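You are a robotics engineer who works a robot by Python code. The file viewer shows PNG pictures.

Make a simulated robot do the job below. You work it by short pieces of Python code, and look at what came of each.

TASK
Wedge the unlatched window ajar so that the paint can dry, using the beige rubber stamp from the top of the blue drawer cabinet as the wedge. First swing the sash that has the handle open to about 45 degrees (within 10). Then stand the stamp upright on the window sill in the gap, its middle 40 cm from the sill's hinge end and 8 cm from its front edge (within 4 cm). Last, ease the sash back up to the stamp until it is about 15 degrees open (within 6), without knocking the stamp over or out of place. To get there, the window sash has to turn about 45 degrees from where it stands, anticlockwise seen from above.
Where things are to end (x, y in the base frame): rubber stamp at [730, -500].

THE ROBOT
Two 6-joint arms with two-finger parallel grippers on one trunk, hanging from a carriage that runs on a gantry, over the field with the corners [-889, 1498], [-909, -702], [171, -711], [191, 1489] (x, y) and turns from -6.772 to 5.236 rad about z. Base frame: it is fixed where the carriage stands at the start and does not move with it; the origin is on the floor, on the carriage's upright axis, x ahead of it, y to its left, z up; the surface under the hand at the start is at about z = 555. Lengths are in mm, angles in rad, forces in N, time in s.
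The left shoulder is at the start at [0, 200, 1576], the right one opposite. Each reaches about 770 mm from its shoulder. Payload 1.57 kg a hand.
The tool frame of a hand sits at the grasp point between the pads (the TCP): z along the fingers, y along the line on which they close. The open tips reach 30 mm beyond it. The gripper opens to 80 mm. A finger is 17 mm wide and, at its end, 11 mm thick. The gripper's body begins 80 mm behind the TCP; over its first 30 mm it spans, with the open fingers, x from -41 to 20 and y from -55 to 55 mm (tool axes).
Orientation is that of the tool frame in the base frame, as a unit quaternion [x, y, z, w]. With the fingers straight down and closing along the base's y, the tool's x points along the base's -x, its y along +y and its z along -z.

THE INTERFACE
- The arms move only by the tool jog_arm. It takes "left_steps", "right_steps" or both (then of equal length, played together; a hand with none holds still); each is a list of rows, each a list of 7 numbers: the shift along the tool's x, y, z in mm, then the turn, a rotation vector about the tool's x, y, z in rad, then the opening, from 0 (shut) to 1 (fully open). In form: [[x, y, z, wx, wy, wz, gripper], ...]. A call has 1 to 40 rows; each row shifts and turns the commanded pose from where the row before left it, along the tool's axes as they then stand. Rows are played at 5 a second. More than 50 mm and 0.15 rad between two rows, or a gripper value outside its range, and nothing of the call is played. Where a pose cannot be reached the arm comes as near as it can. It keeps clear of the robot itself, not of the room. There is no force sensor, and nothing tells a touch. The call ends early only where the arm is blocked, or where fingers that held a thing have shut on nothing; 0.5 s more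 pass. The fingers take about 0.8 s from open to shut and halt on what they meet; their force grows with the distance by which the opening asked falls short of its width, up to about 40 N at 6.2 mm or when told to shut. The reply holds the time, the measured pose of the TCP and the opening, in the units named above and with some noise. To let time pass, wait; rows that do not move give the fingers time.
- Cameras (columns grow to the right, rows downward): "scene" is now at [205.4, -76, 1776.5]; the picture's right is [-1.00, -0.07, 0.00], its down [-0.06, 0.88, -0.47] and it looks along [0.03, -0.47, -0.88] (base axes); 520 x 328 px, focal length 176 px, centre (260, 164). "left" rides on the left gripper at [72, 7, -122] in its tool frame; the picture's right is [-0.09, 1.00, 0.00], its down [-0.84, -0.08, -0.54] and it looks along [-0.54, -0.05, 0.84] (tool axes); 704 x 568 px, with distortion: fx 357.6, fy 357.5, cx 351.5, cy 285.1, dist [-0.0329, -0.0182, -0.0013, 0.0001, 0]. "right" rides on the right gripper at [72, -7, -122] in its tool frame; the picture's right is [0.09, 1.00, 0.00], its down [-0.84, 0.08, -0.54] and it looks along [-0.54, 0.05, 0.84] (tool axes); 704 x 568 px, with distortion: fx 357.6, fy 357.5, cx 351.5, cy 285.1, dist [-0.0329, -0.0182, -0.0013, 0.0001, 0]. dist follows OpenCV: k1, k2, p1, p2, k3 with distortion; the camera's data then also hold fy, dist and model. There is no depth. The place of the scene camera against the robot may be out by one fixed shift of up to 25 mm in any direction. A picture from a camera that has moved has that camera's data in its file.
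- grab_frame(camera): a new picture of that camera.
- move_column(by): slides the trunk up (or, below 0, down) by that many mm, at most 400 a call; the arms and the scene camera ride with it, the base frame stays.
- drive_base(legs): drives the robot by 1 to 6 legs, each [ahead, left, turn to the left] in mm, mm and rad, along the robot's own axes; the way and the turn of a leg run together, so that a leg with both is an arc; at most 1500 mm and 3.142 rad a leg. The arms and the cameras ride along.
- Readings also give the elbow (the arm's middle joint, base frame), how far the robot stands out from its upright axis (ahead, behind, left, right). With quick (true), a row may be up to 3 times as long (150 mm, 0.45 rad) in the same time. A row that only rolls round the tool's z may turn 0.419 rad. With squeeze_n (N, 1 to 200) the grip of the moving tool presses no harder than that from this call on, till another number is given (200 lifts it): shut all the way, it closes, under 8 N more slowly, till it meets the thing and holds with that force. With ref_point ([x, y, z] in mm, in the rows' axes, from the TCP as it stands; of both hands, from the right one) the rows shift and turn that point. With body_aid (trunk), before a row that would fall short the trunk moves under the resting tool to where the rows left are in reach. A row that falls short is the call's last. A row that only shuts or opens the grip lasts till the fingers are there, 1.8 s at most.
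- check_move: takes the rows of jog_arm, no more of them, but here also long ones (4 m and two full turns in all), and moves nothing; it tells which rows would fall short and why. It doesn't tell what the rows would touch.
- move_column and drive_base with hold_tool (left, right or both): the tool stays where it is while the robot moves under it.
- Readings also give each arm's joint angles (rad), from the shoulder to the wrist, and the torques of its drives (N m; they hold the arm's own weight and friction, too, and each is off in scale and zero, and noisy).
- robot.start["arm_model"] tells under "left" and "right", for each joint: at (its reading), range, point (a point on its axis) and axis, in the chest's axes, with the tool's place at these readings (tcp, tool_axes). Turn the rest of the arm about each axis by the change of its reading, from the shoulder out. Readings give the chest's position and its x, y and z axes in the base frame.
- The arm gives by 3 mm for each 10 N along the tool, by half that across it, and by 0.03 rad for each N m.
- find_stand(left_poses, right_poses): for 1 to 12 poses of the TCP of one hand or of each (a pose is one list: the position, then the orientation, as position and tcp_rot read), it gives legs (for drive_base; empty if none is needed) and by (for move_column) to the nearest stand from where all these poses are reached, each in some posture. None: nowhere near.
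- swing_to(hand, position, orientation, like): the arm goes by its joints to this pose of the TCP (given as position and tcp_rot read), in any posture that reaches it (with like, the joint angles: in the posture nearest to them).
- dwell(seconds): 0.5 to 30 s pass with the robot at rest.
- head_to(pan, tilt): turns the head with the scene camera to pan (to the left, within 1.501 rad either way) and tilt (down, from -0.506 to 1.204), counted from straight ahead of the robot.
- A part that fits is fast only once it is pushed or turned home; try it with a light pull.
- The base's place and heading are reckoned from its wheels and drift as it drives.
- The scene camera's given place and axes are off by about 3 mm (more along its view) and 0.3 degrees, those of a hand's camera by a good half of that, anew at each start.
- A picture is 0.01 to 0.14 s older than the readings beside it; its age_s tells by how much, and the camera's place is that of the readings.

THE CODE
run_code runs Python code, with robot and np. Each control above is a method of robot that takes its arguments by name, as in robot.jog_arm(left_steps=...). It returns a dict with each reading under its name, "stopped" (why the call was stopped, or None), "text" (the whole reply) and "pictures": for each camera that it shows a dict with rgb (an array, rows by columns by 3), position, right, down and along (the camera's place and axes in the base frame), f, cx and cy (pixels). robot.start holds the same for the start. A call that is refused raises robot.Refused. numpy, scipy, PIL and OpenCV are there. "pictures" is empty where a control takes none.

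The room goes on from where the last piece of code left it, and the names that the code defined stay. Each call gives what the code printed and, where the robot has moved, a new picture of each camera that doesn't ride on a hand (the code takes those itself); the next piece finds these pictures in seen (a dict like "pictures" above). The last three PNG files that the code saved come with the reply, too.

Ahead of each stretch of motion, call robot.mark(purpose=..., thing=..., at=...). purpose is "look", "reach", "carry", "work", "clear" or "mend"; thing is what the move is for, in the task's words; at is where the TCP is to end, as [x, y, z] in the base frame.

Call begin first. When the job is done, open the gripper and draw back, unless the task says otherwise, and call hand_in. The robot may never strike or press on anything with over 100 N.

Request:
begin()

```text
The code runs in /workdir/runs/start0.
t: 0.0
left_position: [320.9, 199.6, 999.8]
left_tcp_rot: [-0.001, 0.969, 0.001, 0.248]
left_gripper_width: 80.4
left_joint angles: [0.0, -0.152, 0.0, 1.545, 0.0, -0.894, 0.0]
left_joint torques: [0.03, 3.45, -0.05, 4.24, 0.03, 0.45, -0.01]
left_elbow: [-11.5, 199.7, 1271.4]
right_position: [348.7, -421.3, 1000.6]
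right_tcp_rot: [0.0, 1.0, 0.001, 0.0]
right_gripper_width: 80.1
right_joint angles: [0.565, 0.792, 0.0, 0.168, 0.0, -0.96, -0.565]
right_joint torques: [0.62, 11.53, 0.02, 2.71, 0.1, -0.03, 0.0]
right_elbow: [204.6, -326.9, 1386.4]
trunk travel left (down, up): [-576.0, 60.0]
robot x, y, heading: [-0.6, -0.3, 0.0]
stands out: [399.0, 94.0, 263.0, 476.0]
chest position: [-0.5, -0.3, 1575.9]
chest axes: [[1.0, 0.0, 0.0], [0.0, 1.0, 0.0], [0.0, 0.0, 1.0]]
head pan, tilt: [-1.499, 1.08]
at 0 s; pictures: scene
```

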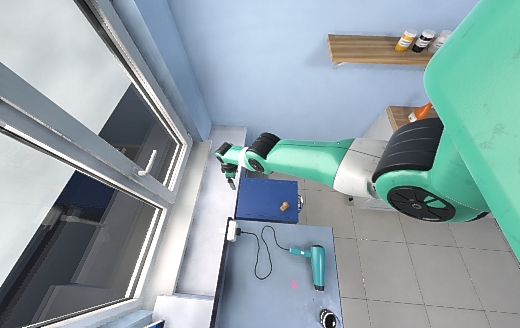

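```python
import json
from PIL import Image
print({k:v for k,v in robot.start.items() if k not in('pictures',)})
def save(p,name,s=1):
    im=Image.fromarray(p['rgb'].astype(np.uint8))
    if s!=1: im=im.resize((int(im.width*s),int(im.height*s)),Image.LANCZOS)
    im.save(name)
P={}
for c in ['scene','left','right']:
    r=robot.grab_frame(camera=c)
    p=r['pictures'][c];P[c]=p
    print(c,{k:v for k,v in p.items() if k!='rgb'})
    save(p,c+'0.png',3 if c=='scene' else 1.5)
```

```text
{'stopped': None, 'text': 't: 0.0\nleft_position: [320.9, 199.6, 999.8]\nleft_tcp_rot: [-0.001, 0.969, 0.001, 0.248]\nleft_gripper_width: 80.4\nleft_joint angles: [0.0, -0.152, 0.0, 1.545, 0.0, -0.894, 0.0]\nleft_joint torques: [0.03, 3.45, -0.05, 4.24, 0.03, 0.45, -0.01]\nleft_elbow: [-11.5, 199.7, 1271.4]\nright_position: [348.7, -421.3, 1000.6]\nright_tcp_rot: [0.0, 1.0, 0.001, 0.0]\nright_gripper_width: 80.1\nright_joint angles: [0.565, 0.792, 0.0, 0.168, 0.0, -0.96, -0.565]\nright_joint torques: [0.62, 11.53, 0.02, 2.71, 0.1, -0.03, 0.0]\nright_elbow: [204.6, -326.9, 1386.4]\ntrunk travel left (down, up): [-576.0, 60.0]\nrobot x, y, heading: [-0.6, -0.3, 0.0]\nstands out: [399.0, 94.0, 263.0, 476.0]\nchest position: [-0.5, -0.3, 1575.9]\nchest axes: [[1.0, 0.0, 0.0], [0.0, 1.0, 0.0], [0.0, 0.0, 1.0]]\nhead pan, tilt: [-1.499, 1.08]', 't': 0.0, 'left_position': [320.9, 199.6, 999.8], 'left_tcp_rot': [-0.001, 0.969, 0.001, 0.248], 'left_gripper_width': 80.4, 'left_joint angles': [0.0, -0.152, 0.0, 1.545, 0.0, -0.894, 0.0], 'left_joint torques': [0.03, 3.45, -0.05, 4.24, 0.03, 0.45, -0.01], 'left_elbow': [-11.5, 199.7, 1271.4], 'right_position': [348.7, -421.3, 1000.6], 'right_tcp_rot': [0.0, 1.0, 0.001, 0.0], 'right_gripper_width': 80.1, 'right_joint angles': [0.565, 0.792, 0.0, 0.168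, 0.0, -0.96, -0.565], 'right_joint torques': [0.62, 11.53, 0.02, 2.71, 0.1, -0.03, 0.0], 'right_elbow': [204.6, -326.9, 1386.4], 'trunk travel left (down, up)': [-576.0, 60.0], 'robot x, y, heading': [-0.6, -0.3, 0.0], 'stands out': [399.0, 94.0, 263.0, 476.0], 'chest position': [-0.5, -0.3, 1575.9], 'chest axes': [[1.0, 0.0, 0.0], [0.0, 1.0, 0.0], [0.0, 0.0, 1.0]], 'head pan, tilt': [-1.499, 1.08], 'arm_model': {'left': {'at': [0.0, -0.15097, 0.0, 1.54479, 0.0, -0.89378, -0.00017], 'range': [[-1.8675, 1.8675], [-1.15192, 2.16421], [0.0, 0.0], [0.03491, 2.56563], [-2.86234, 2.86234], [-0.95993, 2.00713], [-3.00197, 3.00197]], 'point': [[0.0, 199.6, 95.2], [0.0, 199.6, 0.0], [-13.7, 199.6, -89.8], [-12.5, 199.6, -304.5], [55.6, 199.6, -350.6], [213.0, 199.6, -378.8], [246.6, 199.6, -440.2]], 'axis': [[0.0, 0.0, 1.0], [0.0, -1.0, 0.0], [0.0, 0.0, 0.0], [0.0, -1.0, 0.0], [-0.9844, 0.0, 0.1761], [0.0001, -1.0, 0.0], [-0.4795, 0.0, 0.8776]], 'slides': [False, False, False, False, False, False, False], 'tcp': [320.9, 199.6, -576.2], 'tool_axes': [[-0.8776, 0.0001, -0.4795], [0.0001, 1.0, 0.0], [0.4795, 0.0, -0.8776]]}, 'right': {'at': [0.56531, 0.79325, 0.0, 0.16738, -0.00017, -0.95993, -0.56549], 'range': [[-1.8675, 1.8675], [-1.15192, 2.16421], [0.0, 0.0], [0.03491, 2.56563], [-2.86234, 2.86234], [-0.95993, 2.00713], [-3.00197, 3.00197]], 'point': [[0.0, -199.6, 95.2], [0.0, -199.6, 0.0], [54.7, -234.3, -63.7], [202.1, -327.8, -188.7], [237.9, -350.5, -259.2], [348.6, -420.7, -350.8], [348.6, -420.7, -420.8]], 'axis': [[0.0, 0.0, -1.0], [-0.5357, -0.8444, 0.0], [0.0, 0.0, 0.0], [-0.5357, -0.8444, 0.0], [0.692, -0.439, -0.5731], [-0.5356, -0.8445, 0.0002], [0.0004, -0.0004, -1.0]], 'slides': [False, False, False, False, False, False, False], 'tcp': [348.6, -420.8, -575.8], 'tool_axes':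 [[-1.0, -0.0002, -0.0004], [-0.0002, 1.0, -0.0004], [0.0004, -0.0004, -1.0]]}}}
scene {'position': array([ 205.4,  -76. , 1776.5]), 'right': array([-0.9975, -0.0707,  0.    ]), 'down': array([-0.0624,  0.8796, -0.4717]), 'along': array([ 0.0334, -0.4705, -0.8818]), 'f': 175.7, 'cx': 260.0, 'cy': 164.0, 'age_s': 0.093}
left {'position': array([ 199.2,  206.3, 1072.6]), 'right': array([0.0801, 0.9957, 0.0453]), 'down': array([ 0.4736, -0.078 ,  0.8773]), 'along': array([ 0.8771, -0.0488, -0.4778]), 'f': 357.6, 'cx': 351.5, 'cy': 285.1, 'fy': 357.5, 'dist': array([-0.0329, -0.0182, -0.0013,  0.0001,  0.    ]), 'model': 'radial', 'age_s': 0.111}
right {'position': array([ 277.1, -427.6, 1121.8]), 'right': array([-0.0928,  0.9957, -0.0014]), 'down': array([0.8363, 0.0787, 0.5426]), 'along': array([ 0.5404,  0.0492, -0.84  ]), 'f': 357.6, 'cx': 351.5, 'cy': 285.1, 'fy': 357.5, 'dist': array([-0.0329, -0.0182, -0.0013,  0.0001,  0.    ]), 'model': 'radial', 'age_s': 0.115}
at 0 s; pictures: scene0.png, left0.png, right0.png
```

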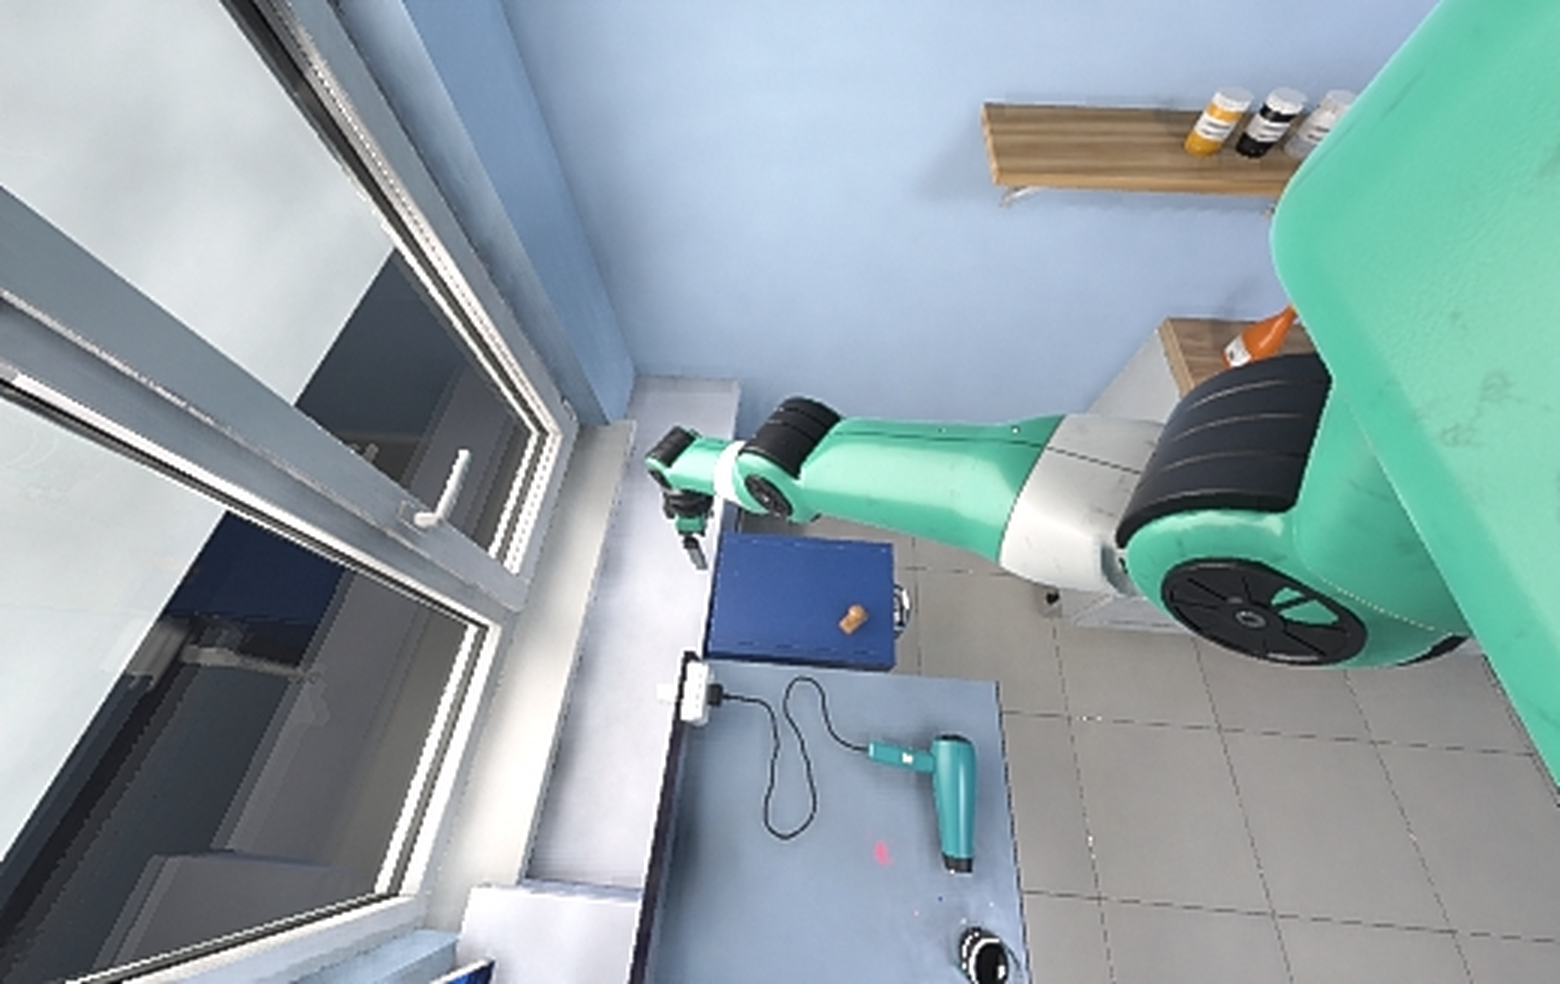

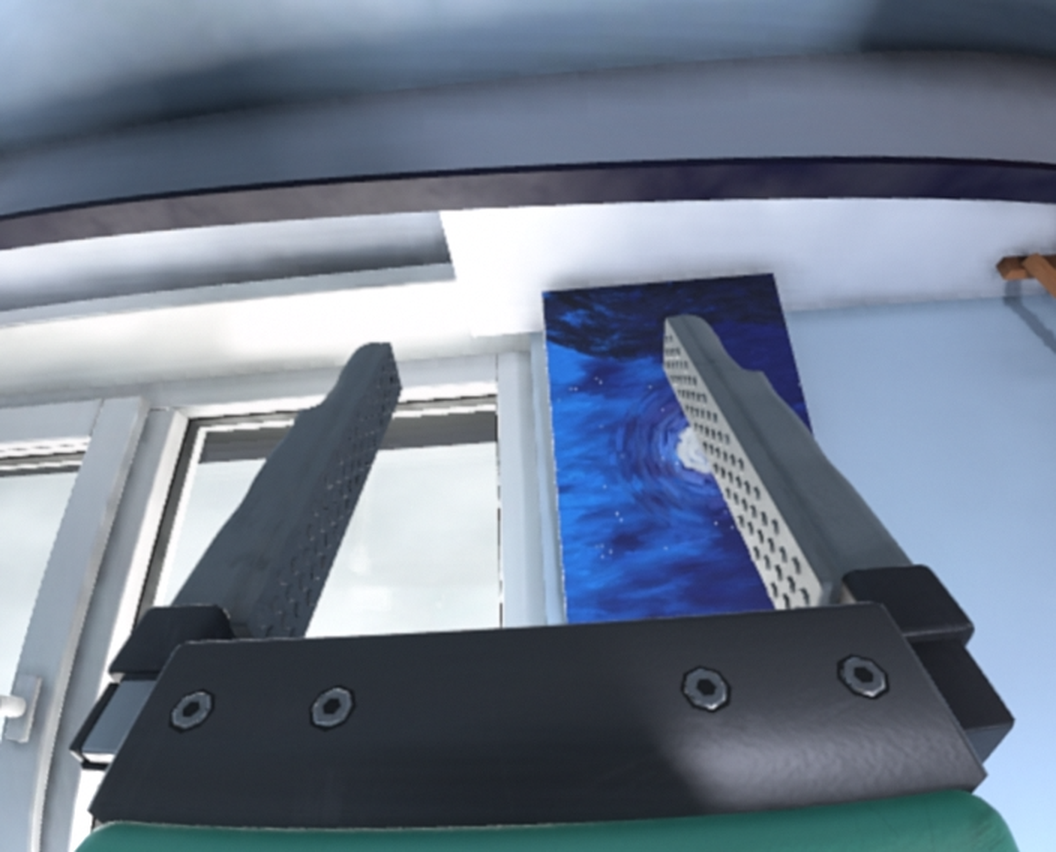

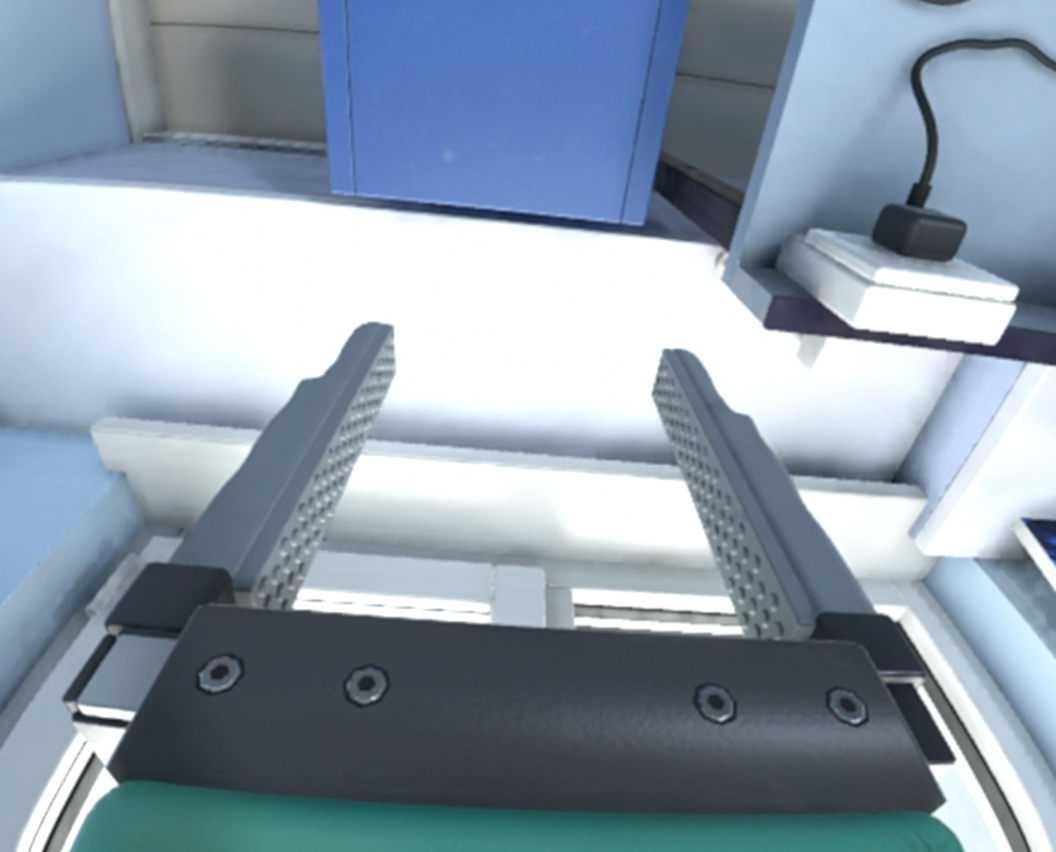

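```python
import cv2
from scipy.spatial.transform import Rotation as Rot
np.set_printoptions(precision=3,suppress=True,linewidth=150)
def camR(p): return np.array([p['right'],p['down'],p['along']]).T
def Kd(p):
    K=np.array([[p['f'],0,p['cx']],[0,p.get('fy',p['f']),p['cy']],[0,0,1.]])
    return K,np.array(p.get('dist',np.zeros(5)),float)
def ray(p,u,v):
    K,d=Kd(p)
    x=cv2.undistortPoints(np.array([[[u,v]]],float),K,d)[0,0]
    r=camR(p)@np.array([x[0],x[1],1]);return np.array(p['position'],float),r/np.linalg.norm(r)
def tri(*obs):
    A=np.zeros((3,3));b=np.zeros(3);rs=[ray(*o) for o in obs]
    for o,d in rs:
        M=np.eye(3)-np.outer(d,d);A+=M;b+=M@o
    X=np.linalg.solve(A,b)
    return X,[round(float(np.linalg.norm(np.cross(X-o,d))),1) for o,d in rs]
def hit(p,u,v,ax,val):
    o,d=ray(p,u,v);return o+d*(val-o[ax])/d[ax]
def proj(p,X):
    X=np.atleast_2d(np.array(X,float));K,d=Kd(p)
    Xc=(X-p['position'])@camR(p)
    return cv2.projectPoints(Xc,np.zeros(3),np.zeros(3),K,d)[0][:,0]
def crop(p,name,x0,y0,x1,y1,s=8,pts=None,grid=10):
    im=p['rgb'].astype(np.uint8)[y0:y1,x0:x1]
    im=cv2.resize(im,None,fx=s,fy=s,interpolation=cv2.INTER_CUBIC).copy()
    for x in range((x0//grid+1)*grid,x1,grid):
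        X=int((x-x0+.5)*s);cv2.line(im,(X,0),(X,8),(255,0,0),1);cv2.putText(im,str(x),(X-12,20),0,.4,(255,0,0),1)
    for y in range((y0//grid+1)*grid,y1,grid):
        Y=int((y-y0+.5)*s);cv2.line(im,(0,Y),(8,Y),(255,0,0),1);cv2.putText(im,str(y),(10,Y+4),0,.4,(255,0,0),1)
    for x in range((x0//grid+1)*grid,x1,grid):
        for y in range((y0//grid+1)*grid,y1,grid):
            cv2.circle(im,(int((x-x0+.5)*s),int((y-y0+.5)*s)),1,(255,0,0),-1)
    if pts is not None:
        for u,v in pts:
            if abs(u)<5000 and abs(v)<5000: cv2.circle(im,(int((u-x0+.5)*s),int((v-y0+.5)*s)),3,(0,255,0),1)
    Image.fromarray(im).save(name)
S0,L0,R0=P['scene'],P['left'],P['right']
crop(S0,'a.png',120,115,250,225,8)
crop(S0,'b.png',225,165,315,250,10)
print('sill corner',tri((S0,634/3,421/3),(R0,91/1.5,430/1.5)))
print('sash corner',tri((S0,520/3,611/3),(R0,545/1.5,567/1.5),(L0,140/1.5,398/1.5)))
print('handle',tri((S0,420/3,518/3),(L0,15/1.5,708/1.5)))
print('cab',tri((S0,722/3,533/3),(R0,331/1.5,192/1.5)),tri((S0,706/3,655/3),(R0,645/1.5,224/1.5)))
```

```text
sill corner (array([ 649.142, -885.295,  625.997]), [8.6, 8.6])
sash corner (array([ 776.159, -354.066,  664.01 ]), [12.2, 6.5, 6.9])
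handle (array([ 759.218, -378.66 , 1063.195]), [7.6, 7.6])
cab (array([ 409.055, -657.393,  421.822]), [0.4, 0.4]) (array([ 386.477, -299.228,  558.842]), [1.6, 1.6])
at 0 s; pictures: a.png, b.png
```

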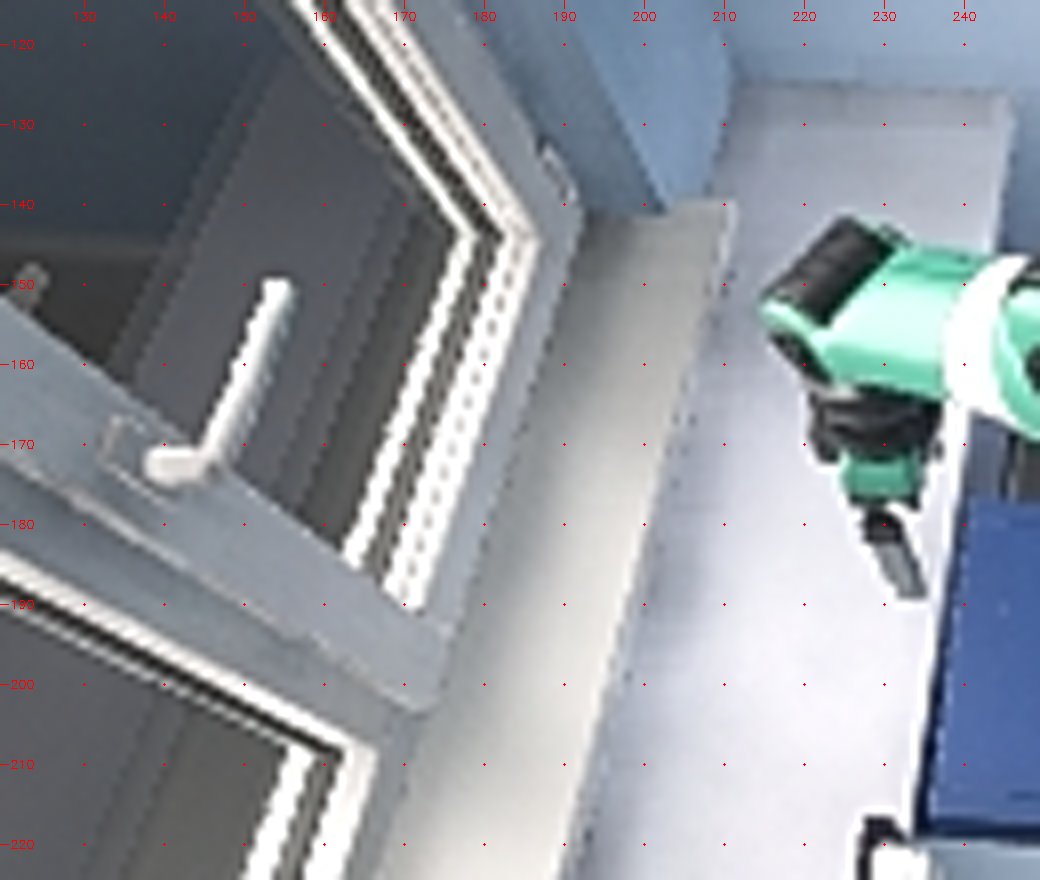

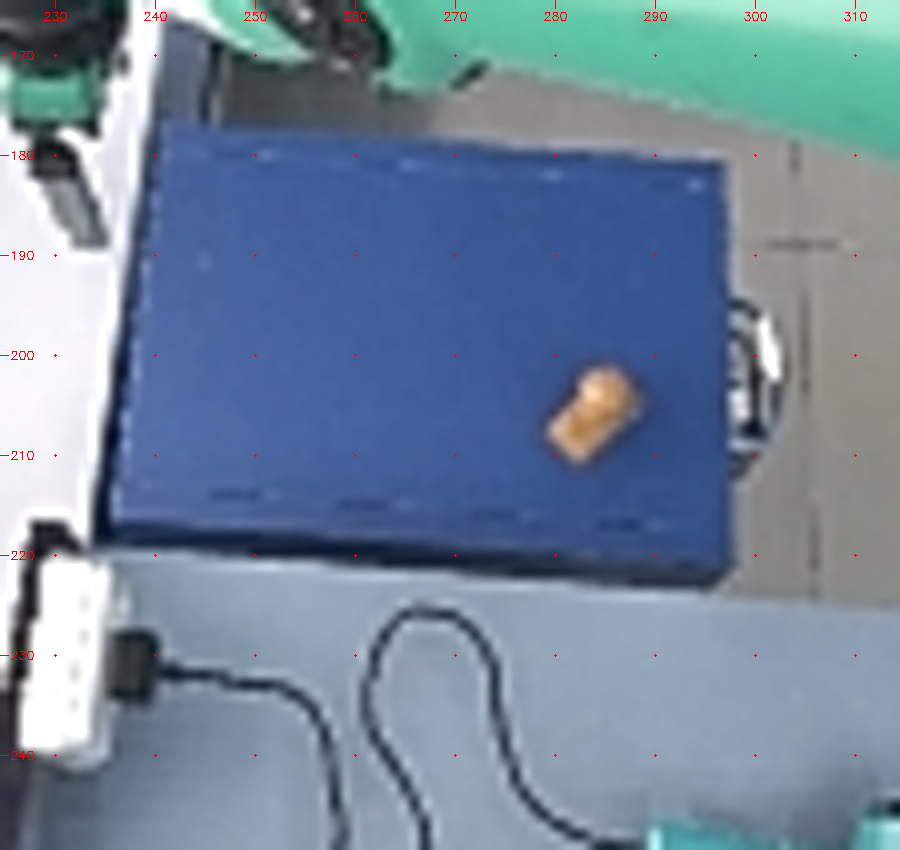

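```python
crop(L0,'a.png',0,130,380,520,3,grid=20)
crop(R0,'b.png',280,200,704,440,3,grid=20)
crop(R0,'c.png',0,80,460,440,3,grid=20)
```

```text
at 0 s; pictures: a.png, b.png, c.png
```

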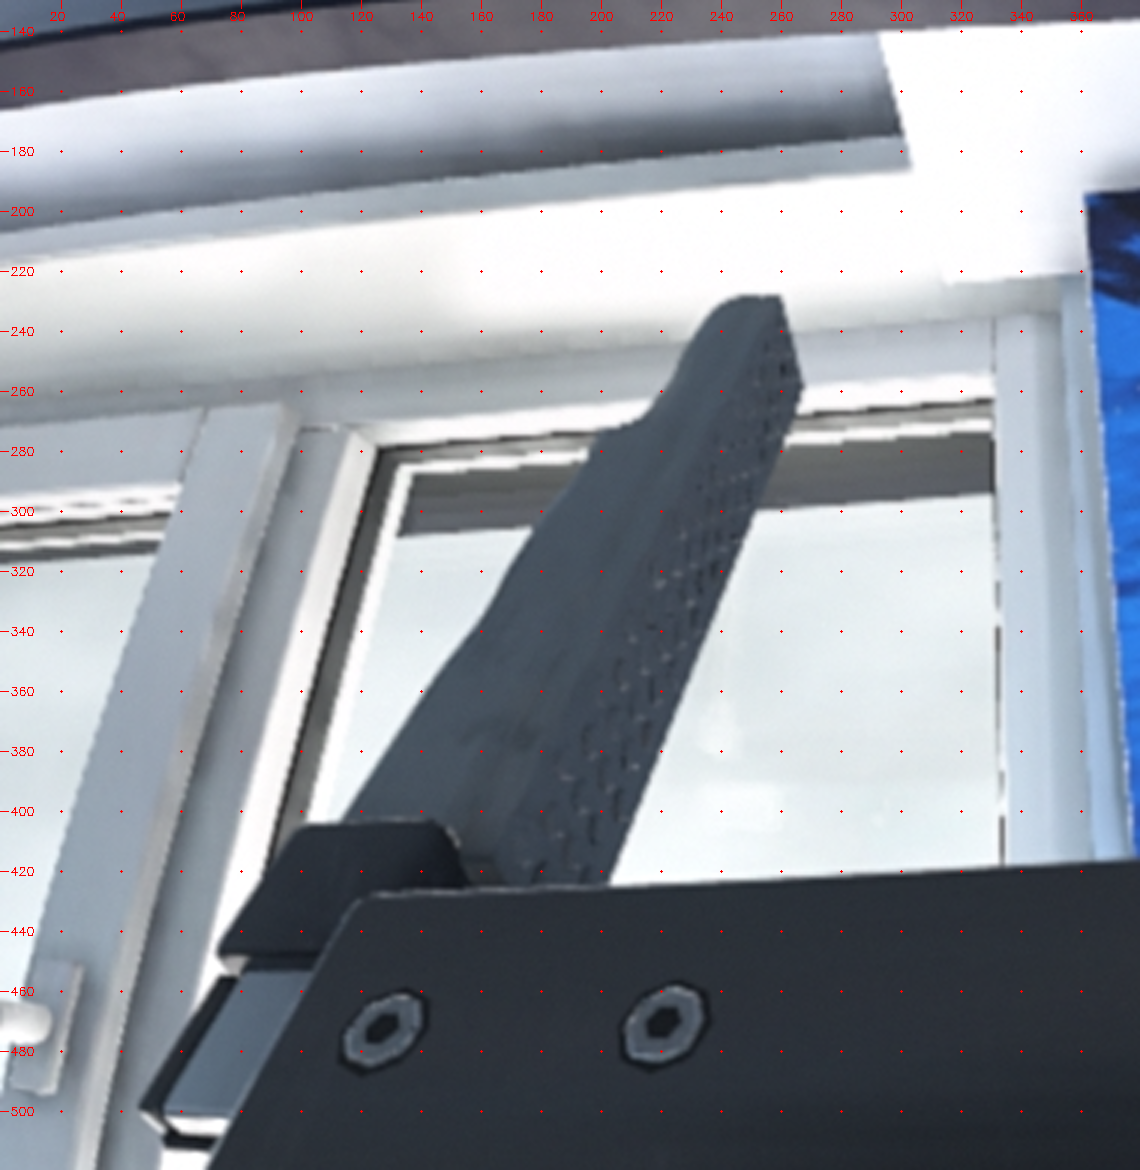

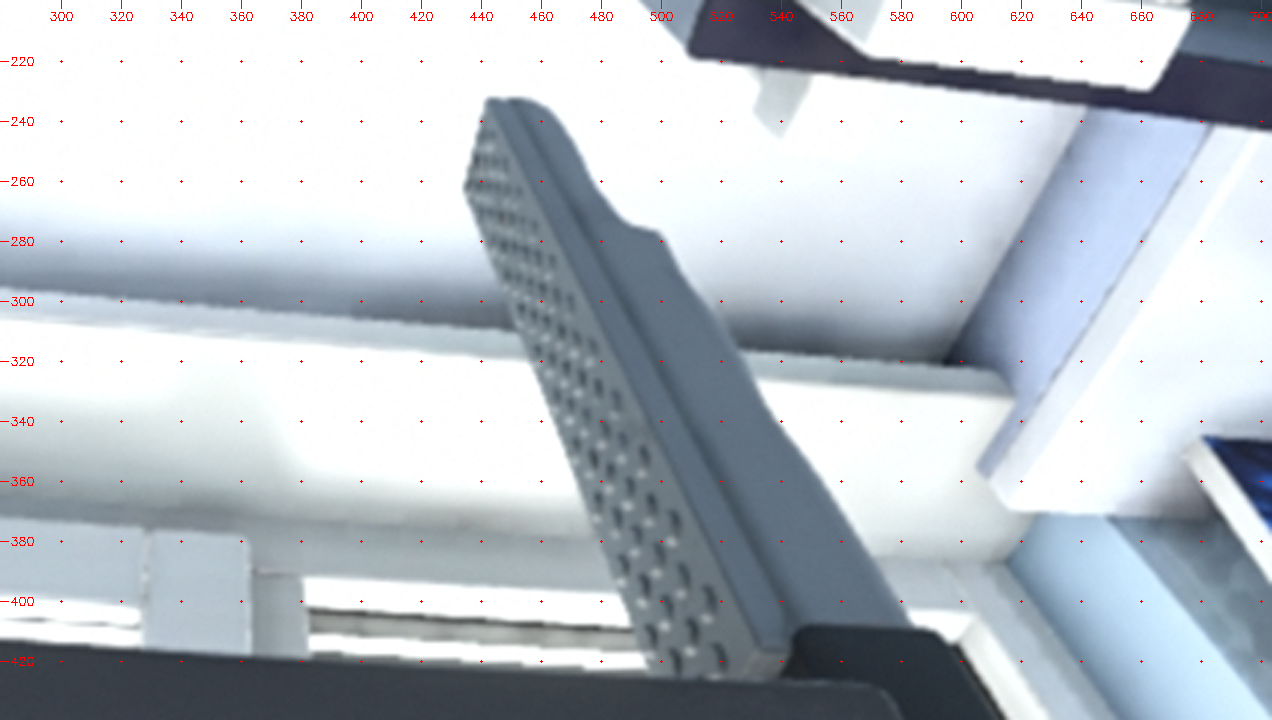

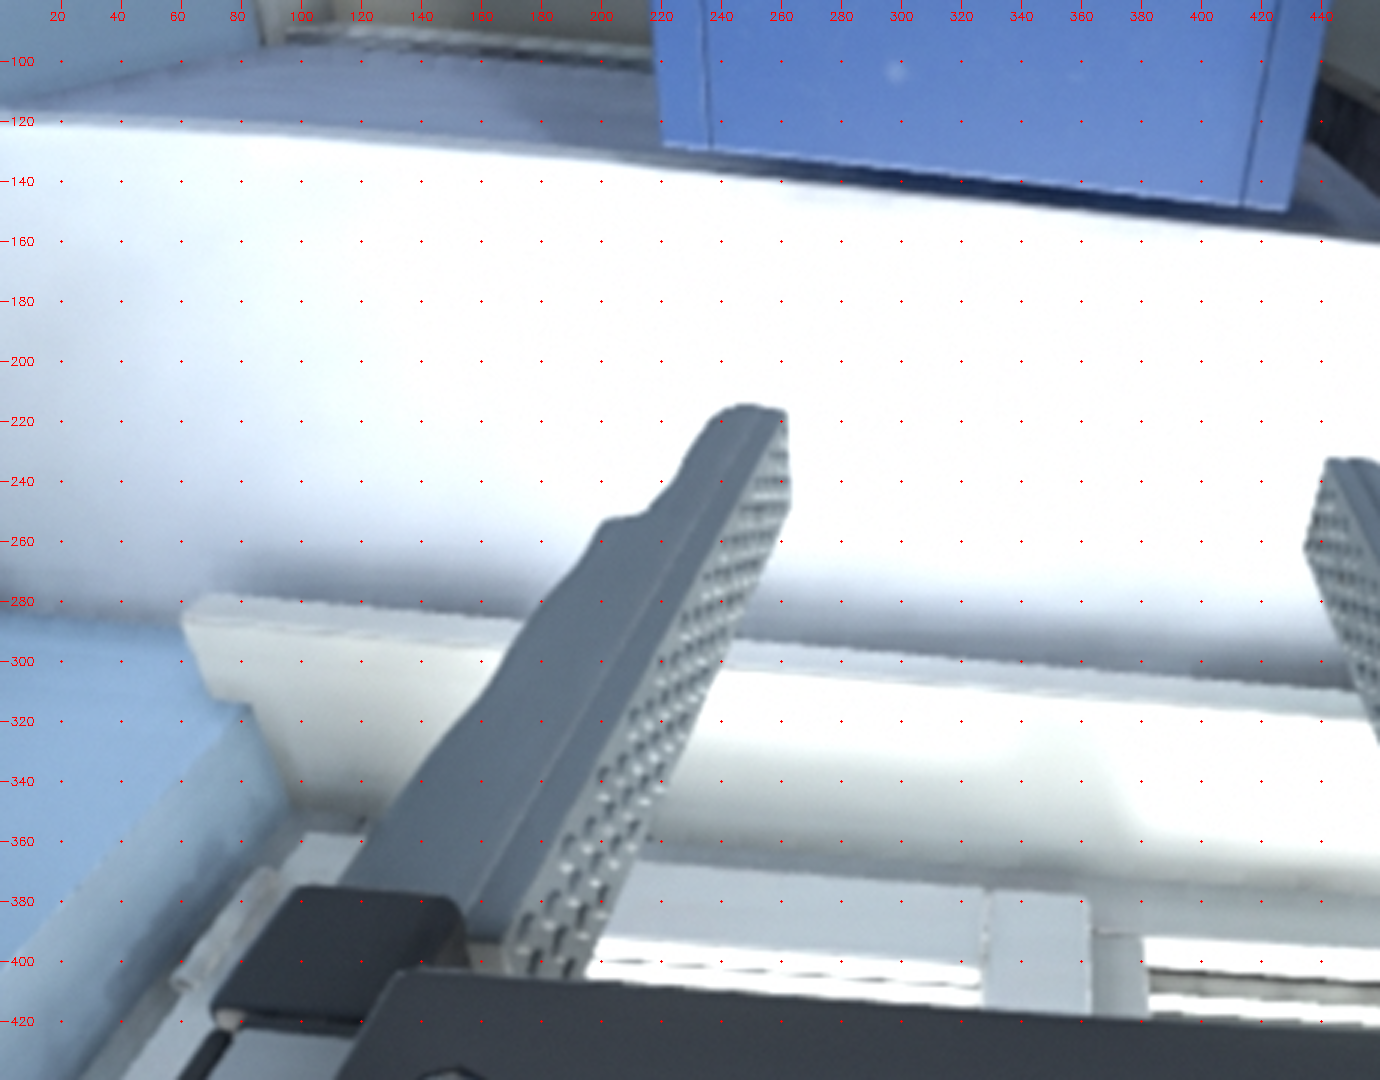

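```python
A,e=tri((L0,93,264),(R0,362,378));print('sash corner',A,e)
B,e=tri((L0,69,265),(R0,329,376));print('stile inner',B,e)
C,e=tri((L0,116,273),(R0,381,391.5));print('fixed inner corner',C,e)
D,e=tri((L0,331,254),(R0,604,405));print('fixed inner other corner',D,e)
E,e=tri((L0,361.5,194),(R0,681,345));print('painting corner',E,e)
for n,X in zip('ABCDE',[A,B,C,D,E]): print(n,proj(S0,X))
tips=[[348.7,-421.3+45,970.6],[348.7,-421.3-45,970.6]]
print(proj(S0,tips))
crop(S0,'a.png',110,130,250,328,6,pts=np.vstack([proj(S0,[A,B,C,D,E]),proj(S0,tips)]))
for uv in [(28,450),(19,493),(12,470)]: print(hit(L0,*uv,0,A[0]-10))
for uv in [(101,357),(90,371),(60,408),(362,378)]: print(hit(R0,*uv,0,A[0]))
```

```text
sash corner [ 773.968 -362.491  662.345] [0.1, 0.1]
stile inner [ 778.052 -423.517  657.54 ] [1.2, 1.2]
fixed inner corner [ 797.924 -324.317  672.268] [1.2, 1.2]
fixed inner other corner [811.007 133.508 663.753] [0.7, 0.7]
painting corner [645.495 205.846 661.938] [1.1, 1.1]
A [[175.433 200.813]]
B [[177.862 192.008]]
C [[169.251 206.009]]
D [[139.561 294.65 ]]
E [[166.774 315.582]]
[[235.039 185.956]
 [237.458 169.451]]
[ 763.968 -368.145 1025.079]
[ 763.968 -366.278 1091.613]
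[ 763.968 -391.115 1057.529]
[ 773.968 -841.426  658.978]
[ 773.968 -841.288  693.937]
[ 773.968 -843.29   774.584]
[ 773.968 -362.485  662.512]
at 0 s; pictures: a.png
```

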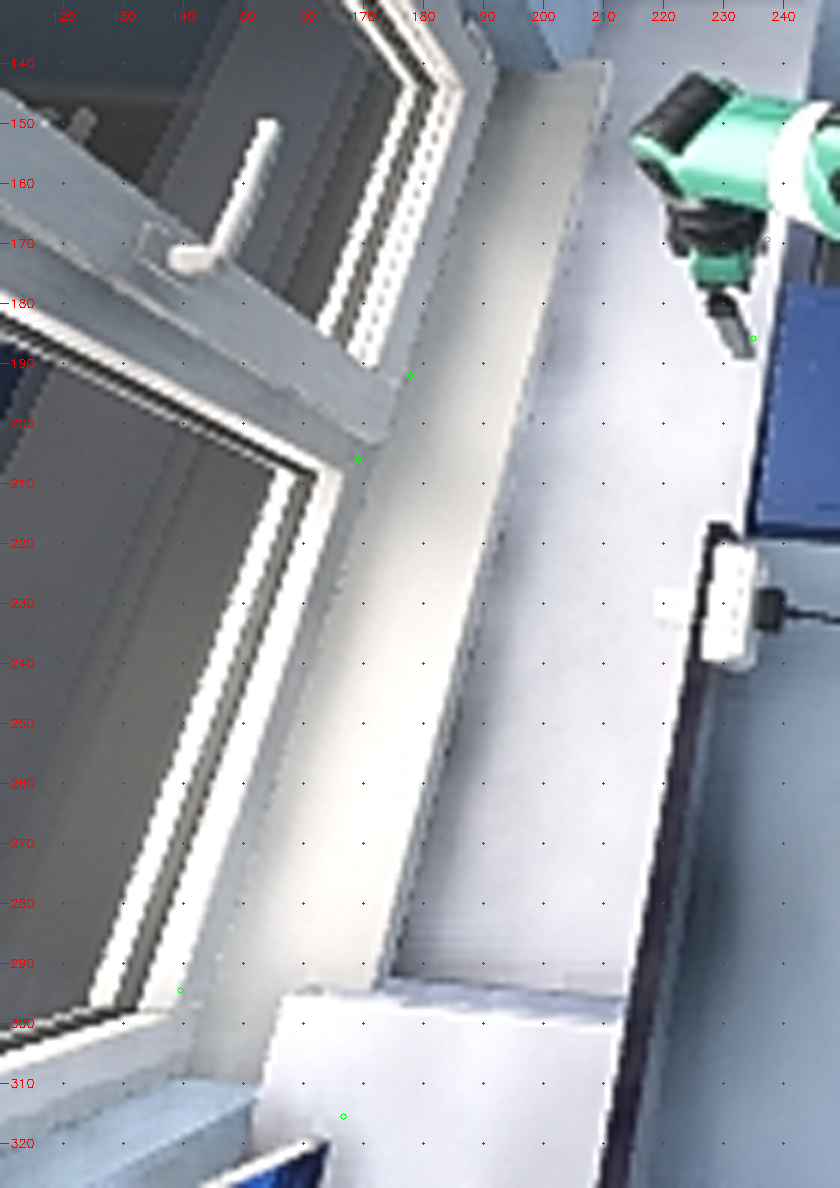

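```python
from scipy.optimize import least_squares
X=np.array([A,C,D,E,tips[0],[764,-391,1058]]);U=np.array([[173,203.5],[166.5,208.5],[137.5,298],[164,319],[233.5,189],[138.5,172.5]])
def sh(p,d):
    q=dict(p);q['position']=np.array(p['position'])+d;return q
r=least_squares(lambda d:np.r_[(proj(sh(S0,d),X)-U).ravel(),d/30],np.zeros(3));print(r.x,r.fun)
dS=r.x;S0c=sh(S0,dS)
print('sill corner',tri((S0c,210.5,139.5),(R0,60,286)))
print('sill wall corner',tri((S0c,203,141),(R0,83,315)))
print('sash hinge corner',tri((S0c,192,141),(R0,101,357)))
print('hinge top',tri((S0c,188,133),(R0,60,408)))
print('hinge bot',tri((S0c,191,139),(R0,90,371)))
print('cab',tri((S0c,240.5,177),(R0,221,128)),tri((S0c,235,217),(R0,429,149.5)))
print('backboard',tri((S0c,227.5,216.5),(R0,510,219)))
for z in (555,600,630):
    print(z,[hit(S0c,*uv,2,z) for uv in [(279,207.5),(282.5,211),(289,204.5),(285,203),(240.5,177),(235,217),(297,180.5),(297.5,221)]])
for x in (700,710,720,730): print(x,hit(S0c,145,172.5,0,x),hit(S0c,154.5,150,0,x))
```

```text
[ -8.994 -15.006  -0.163] [ 0.355 -0.507  0.586 -0.228 -0.835  0.12  -0.031  0.374 -0.738 -0.269  0.837  0.256 -0.3   -0.5   -0.005]
sill corner (array([ 658.973, -912.235,  607.798]), [0.4, 0.4])
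sill wall corner (array([ 713.122, -884.021,  617.202]), [2.2, 2.2])
sash hinge corner (array([ 784.311, -854.016,  649.702]), [3.5, 3.5])
hinge top (array([ 759.028, -831.275,  785.054]), [0.4, 0.4])
hinge bot (array([ 772.641, -842.421,  695.241]), [2.0, 2.0])
cab (array([ 371.445, -591.139,  622.628]), [0.5, 0.5]) (array([ 374.582, -312.735,  612.749]), [0.3, 0.3])
backboard (array([ 384.934, -273.592,  819.844]), [2.2, 2.2])
555 [array([  86.43, -409.46,  555.  ]), array([  61.873, -386.967,  555.   ]), array([  16.848, -435.53 ,  555.   ]), array([  44.89, -444.24,  555.  ]), array([ 382.251, -620.698,  555.   ]), array([ 383.06 , -323.694,  555.   ]), array([ -44.301, -622.199,  555.   ]), array([ -39.336, -327.327,  555.   ])]
600 [array([  90.482, -397.727,  600.   ]), array([  66.83 , -376.063,  600.   ]), array([  23.464, -422.836,  600.   ]), array([  50.472, -431.225,  600.   ]), array([ 375.403, -601.182,  600.   ]), array([ 376.183, -315.121,  600.   ]), array([ -35.432, -602.627,  600.   ]), array([ -30.65, -318.62,  600.  ])]
630 [array([  93.184, -389.905,  630.   ]), array([  70.134, -368.793,  630.   ]), array([  27.874, -414.373,  630.   ]), array([  54.194, -422.549,  630.   ]), array([ 370.839, -588.171,  630.   ]), array([ 371.598, -309.405,  630.   ]), array([ -29.52 , -589.579,  630.   ]), array([ -24.86 , -312.815,  630.   ])]
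700 [ 700.    -372.312 1109.599] [ 700.    -484.616 1109.266]
710 [ 710.    -377.898 1096.36 ] [ 710.    -492.432 1096.02 ]
720 [ 720.    -383.484 1083.12 ] [ 720.    -500.249 1082.774]
730 [ 730.   -389.07 1069.88] [ 730.    -508.065 1069.528]
at 0 s; pictures: none, as the robot has not moved
```

```python
robot.mark(purpose="look",thing="window sash",at=[348.7,-421.3,1000.6])
r=robot.head_to(pan=-0.7,tilt=0.8)
print(r['text'])
r=robot.grab_frame(camera='scene');S1=r['pictures']['scene'];print({k:v for k,v in S1.items() if k!='rgb'})
save(S1,'s1.png',3)
```

```text
t: 1.5
left_position: [320.9, 199.6, 999.8]
left_tcp_rot: [-0.001, 0.969, 0.001, 0.248]
left_gripper_width: 80.4
left_joint angles: [0.0, -0.152, 0.0, 1.545, 0.0, -0.894, 0.0]
left_joint torques: [0.05, 3.21, 0.08, 4.33, 0.02, 0.44, -0.02]
left_elbow: [-11.5, 199.7, 1271.4]
right_position: [348.7, -421.3, 1000.6]
right_tcp_rot: [0.0, 1.0, 0.001, 0.0]
right_gripper_width: 80.1
right_joint angles: [0.565, 0.792, 0.0, 0.168, 0.0, -0.96, -0.565]
right_joint torques: [0.71, 11.87, -0.15, 2.64, 0.11, -0.06, 0.04]
right_elbow: [204.6, -326.9, 1386.4]
trunk travel left (down, up): [-576.0, 60.0]
robot x, y, heading: [-0.6, -0.3, 0.0]
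stands out: [399.0, 94.0, 263.0, 476.0]
chest position: [-0.5, -0.3, 1575.9]
chest axes: [[1.0, 0.0, 0.0], [0.0, 1.0, 0.0], [0.0, 0.0, 1.0]]
head pan, tilt: [-0.702, 0.798]
{'position': array([ 274.9,  -63.3, 1801.2]), 'right': array([-0.646, -0.764,  0.   ]), 'down': array([-0.547,  0.463, -0.698]), 'along': array([ 0.533, -0.451, -0.716]), 'f': 175.7, 'cx': 260.0, 'cy': 164.0, 'age_s': 0.122}
at 2 s; pictures: scene, s1.png
```

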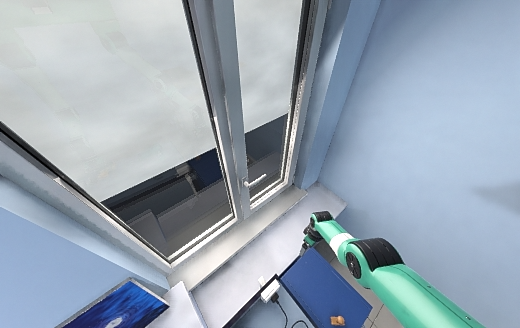

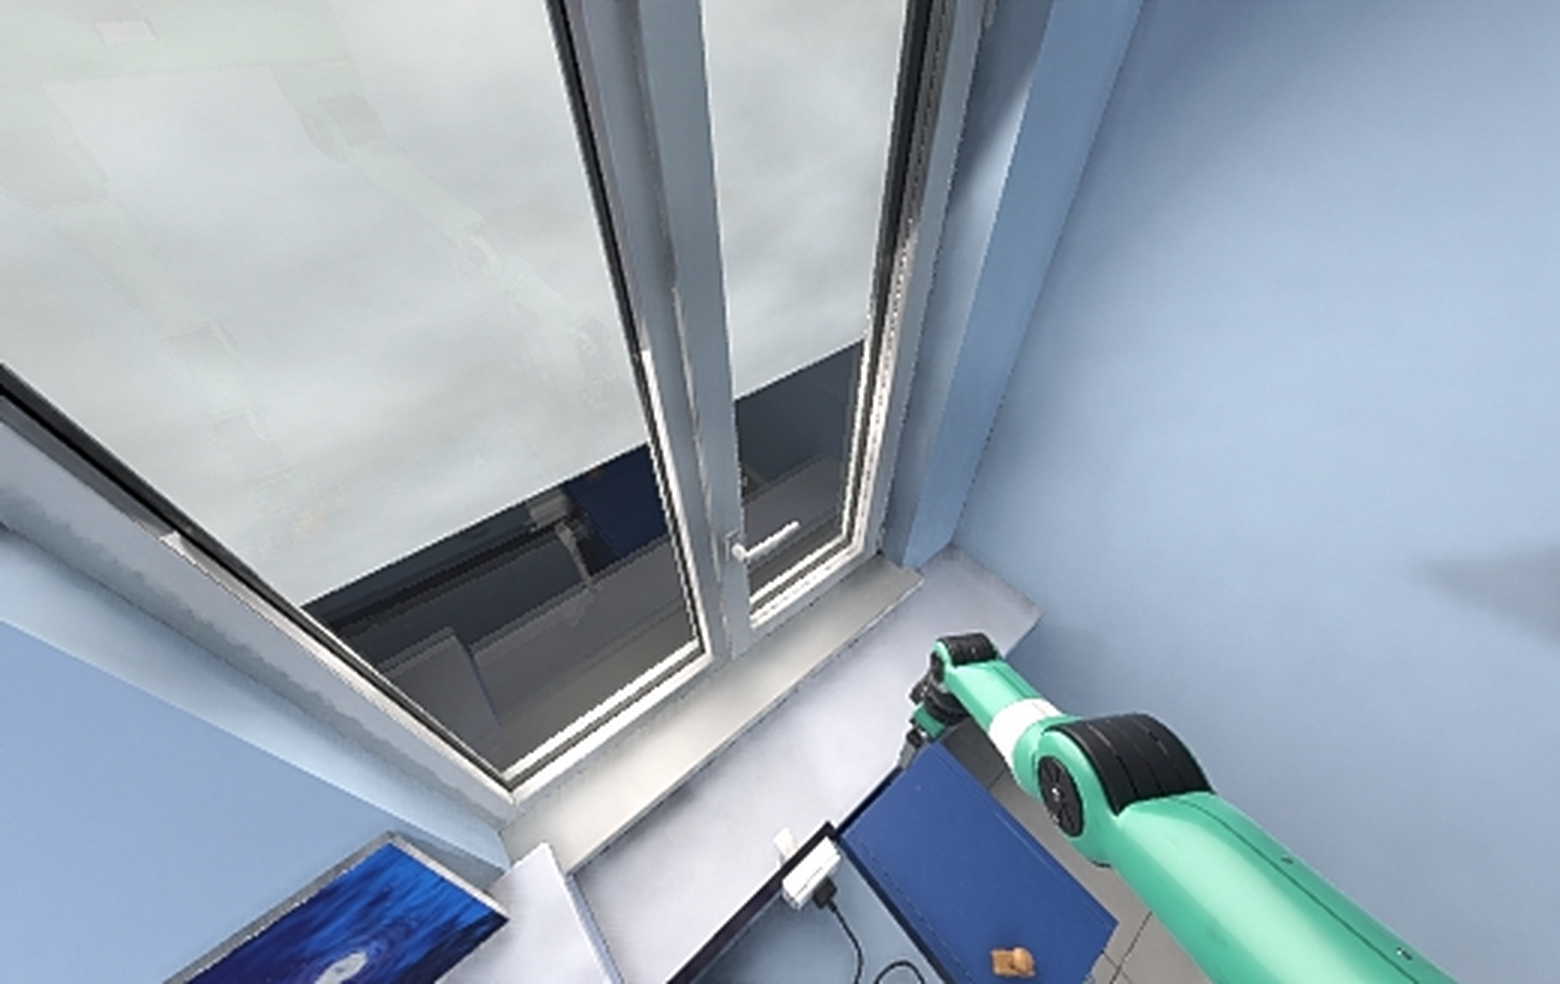

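```python
S1c=sh(S1,dS)
pts=[A,C,D,E,[764,-391,1058],[659,-912,608],[774,-841,659],[735,-392,1062],[735,-512,1062]]
crop(S1,'a.png',220,150,330,240,10,pts=proj(S1c,pts))
crop(S1,'b.png',310,295,380,328,16,grid=5)
crop(S0,'c.png',270,192,300,218,30,grid=5)
print(hit(S1c,330,5,0,770))
print(tri((S0c,297,180.5),(S1c,372,307)))
```

```text
[ 770.    -845.749 1745.552]
(array([ -29.821, -590.304,  628.485]), [0.1, 0.1])
at 2 s; pictures: a.png, b.png, c.png
```

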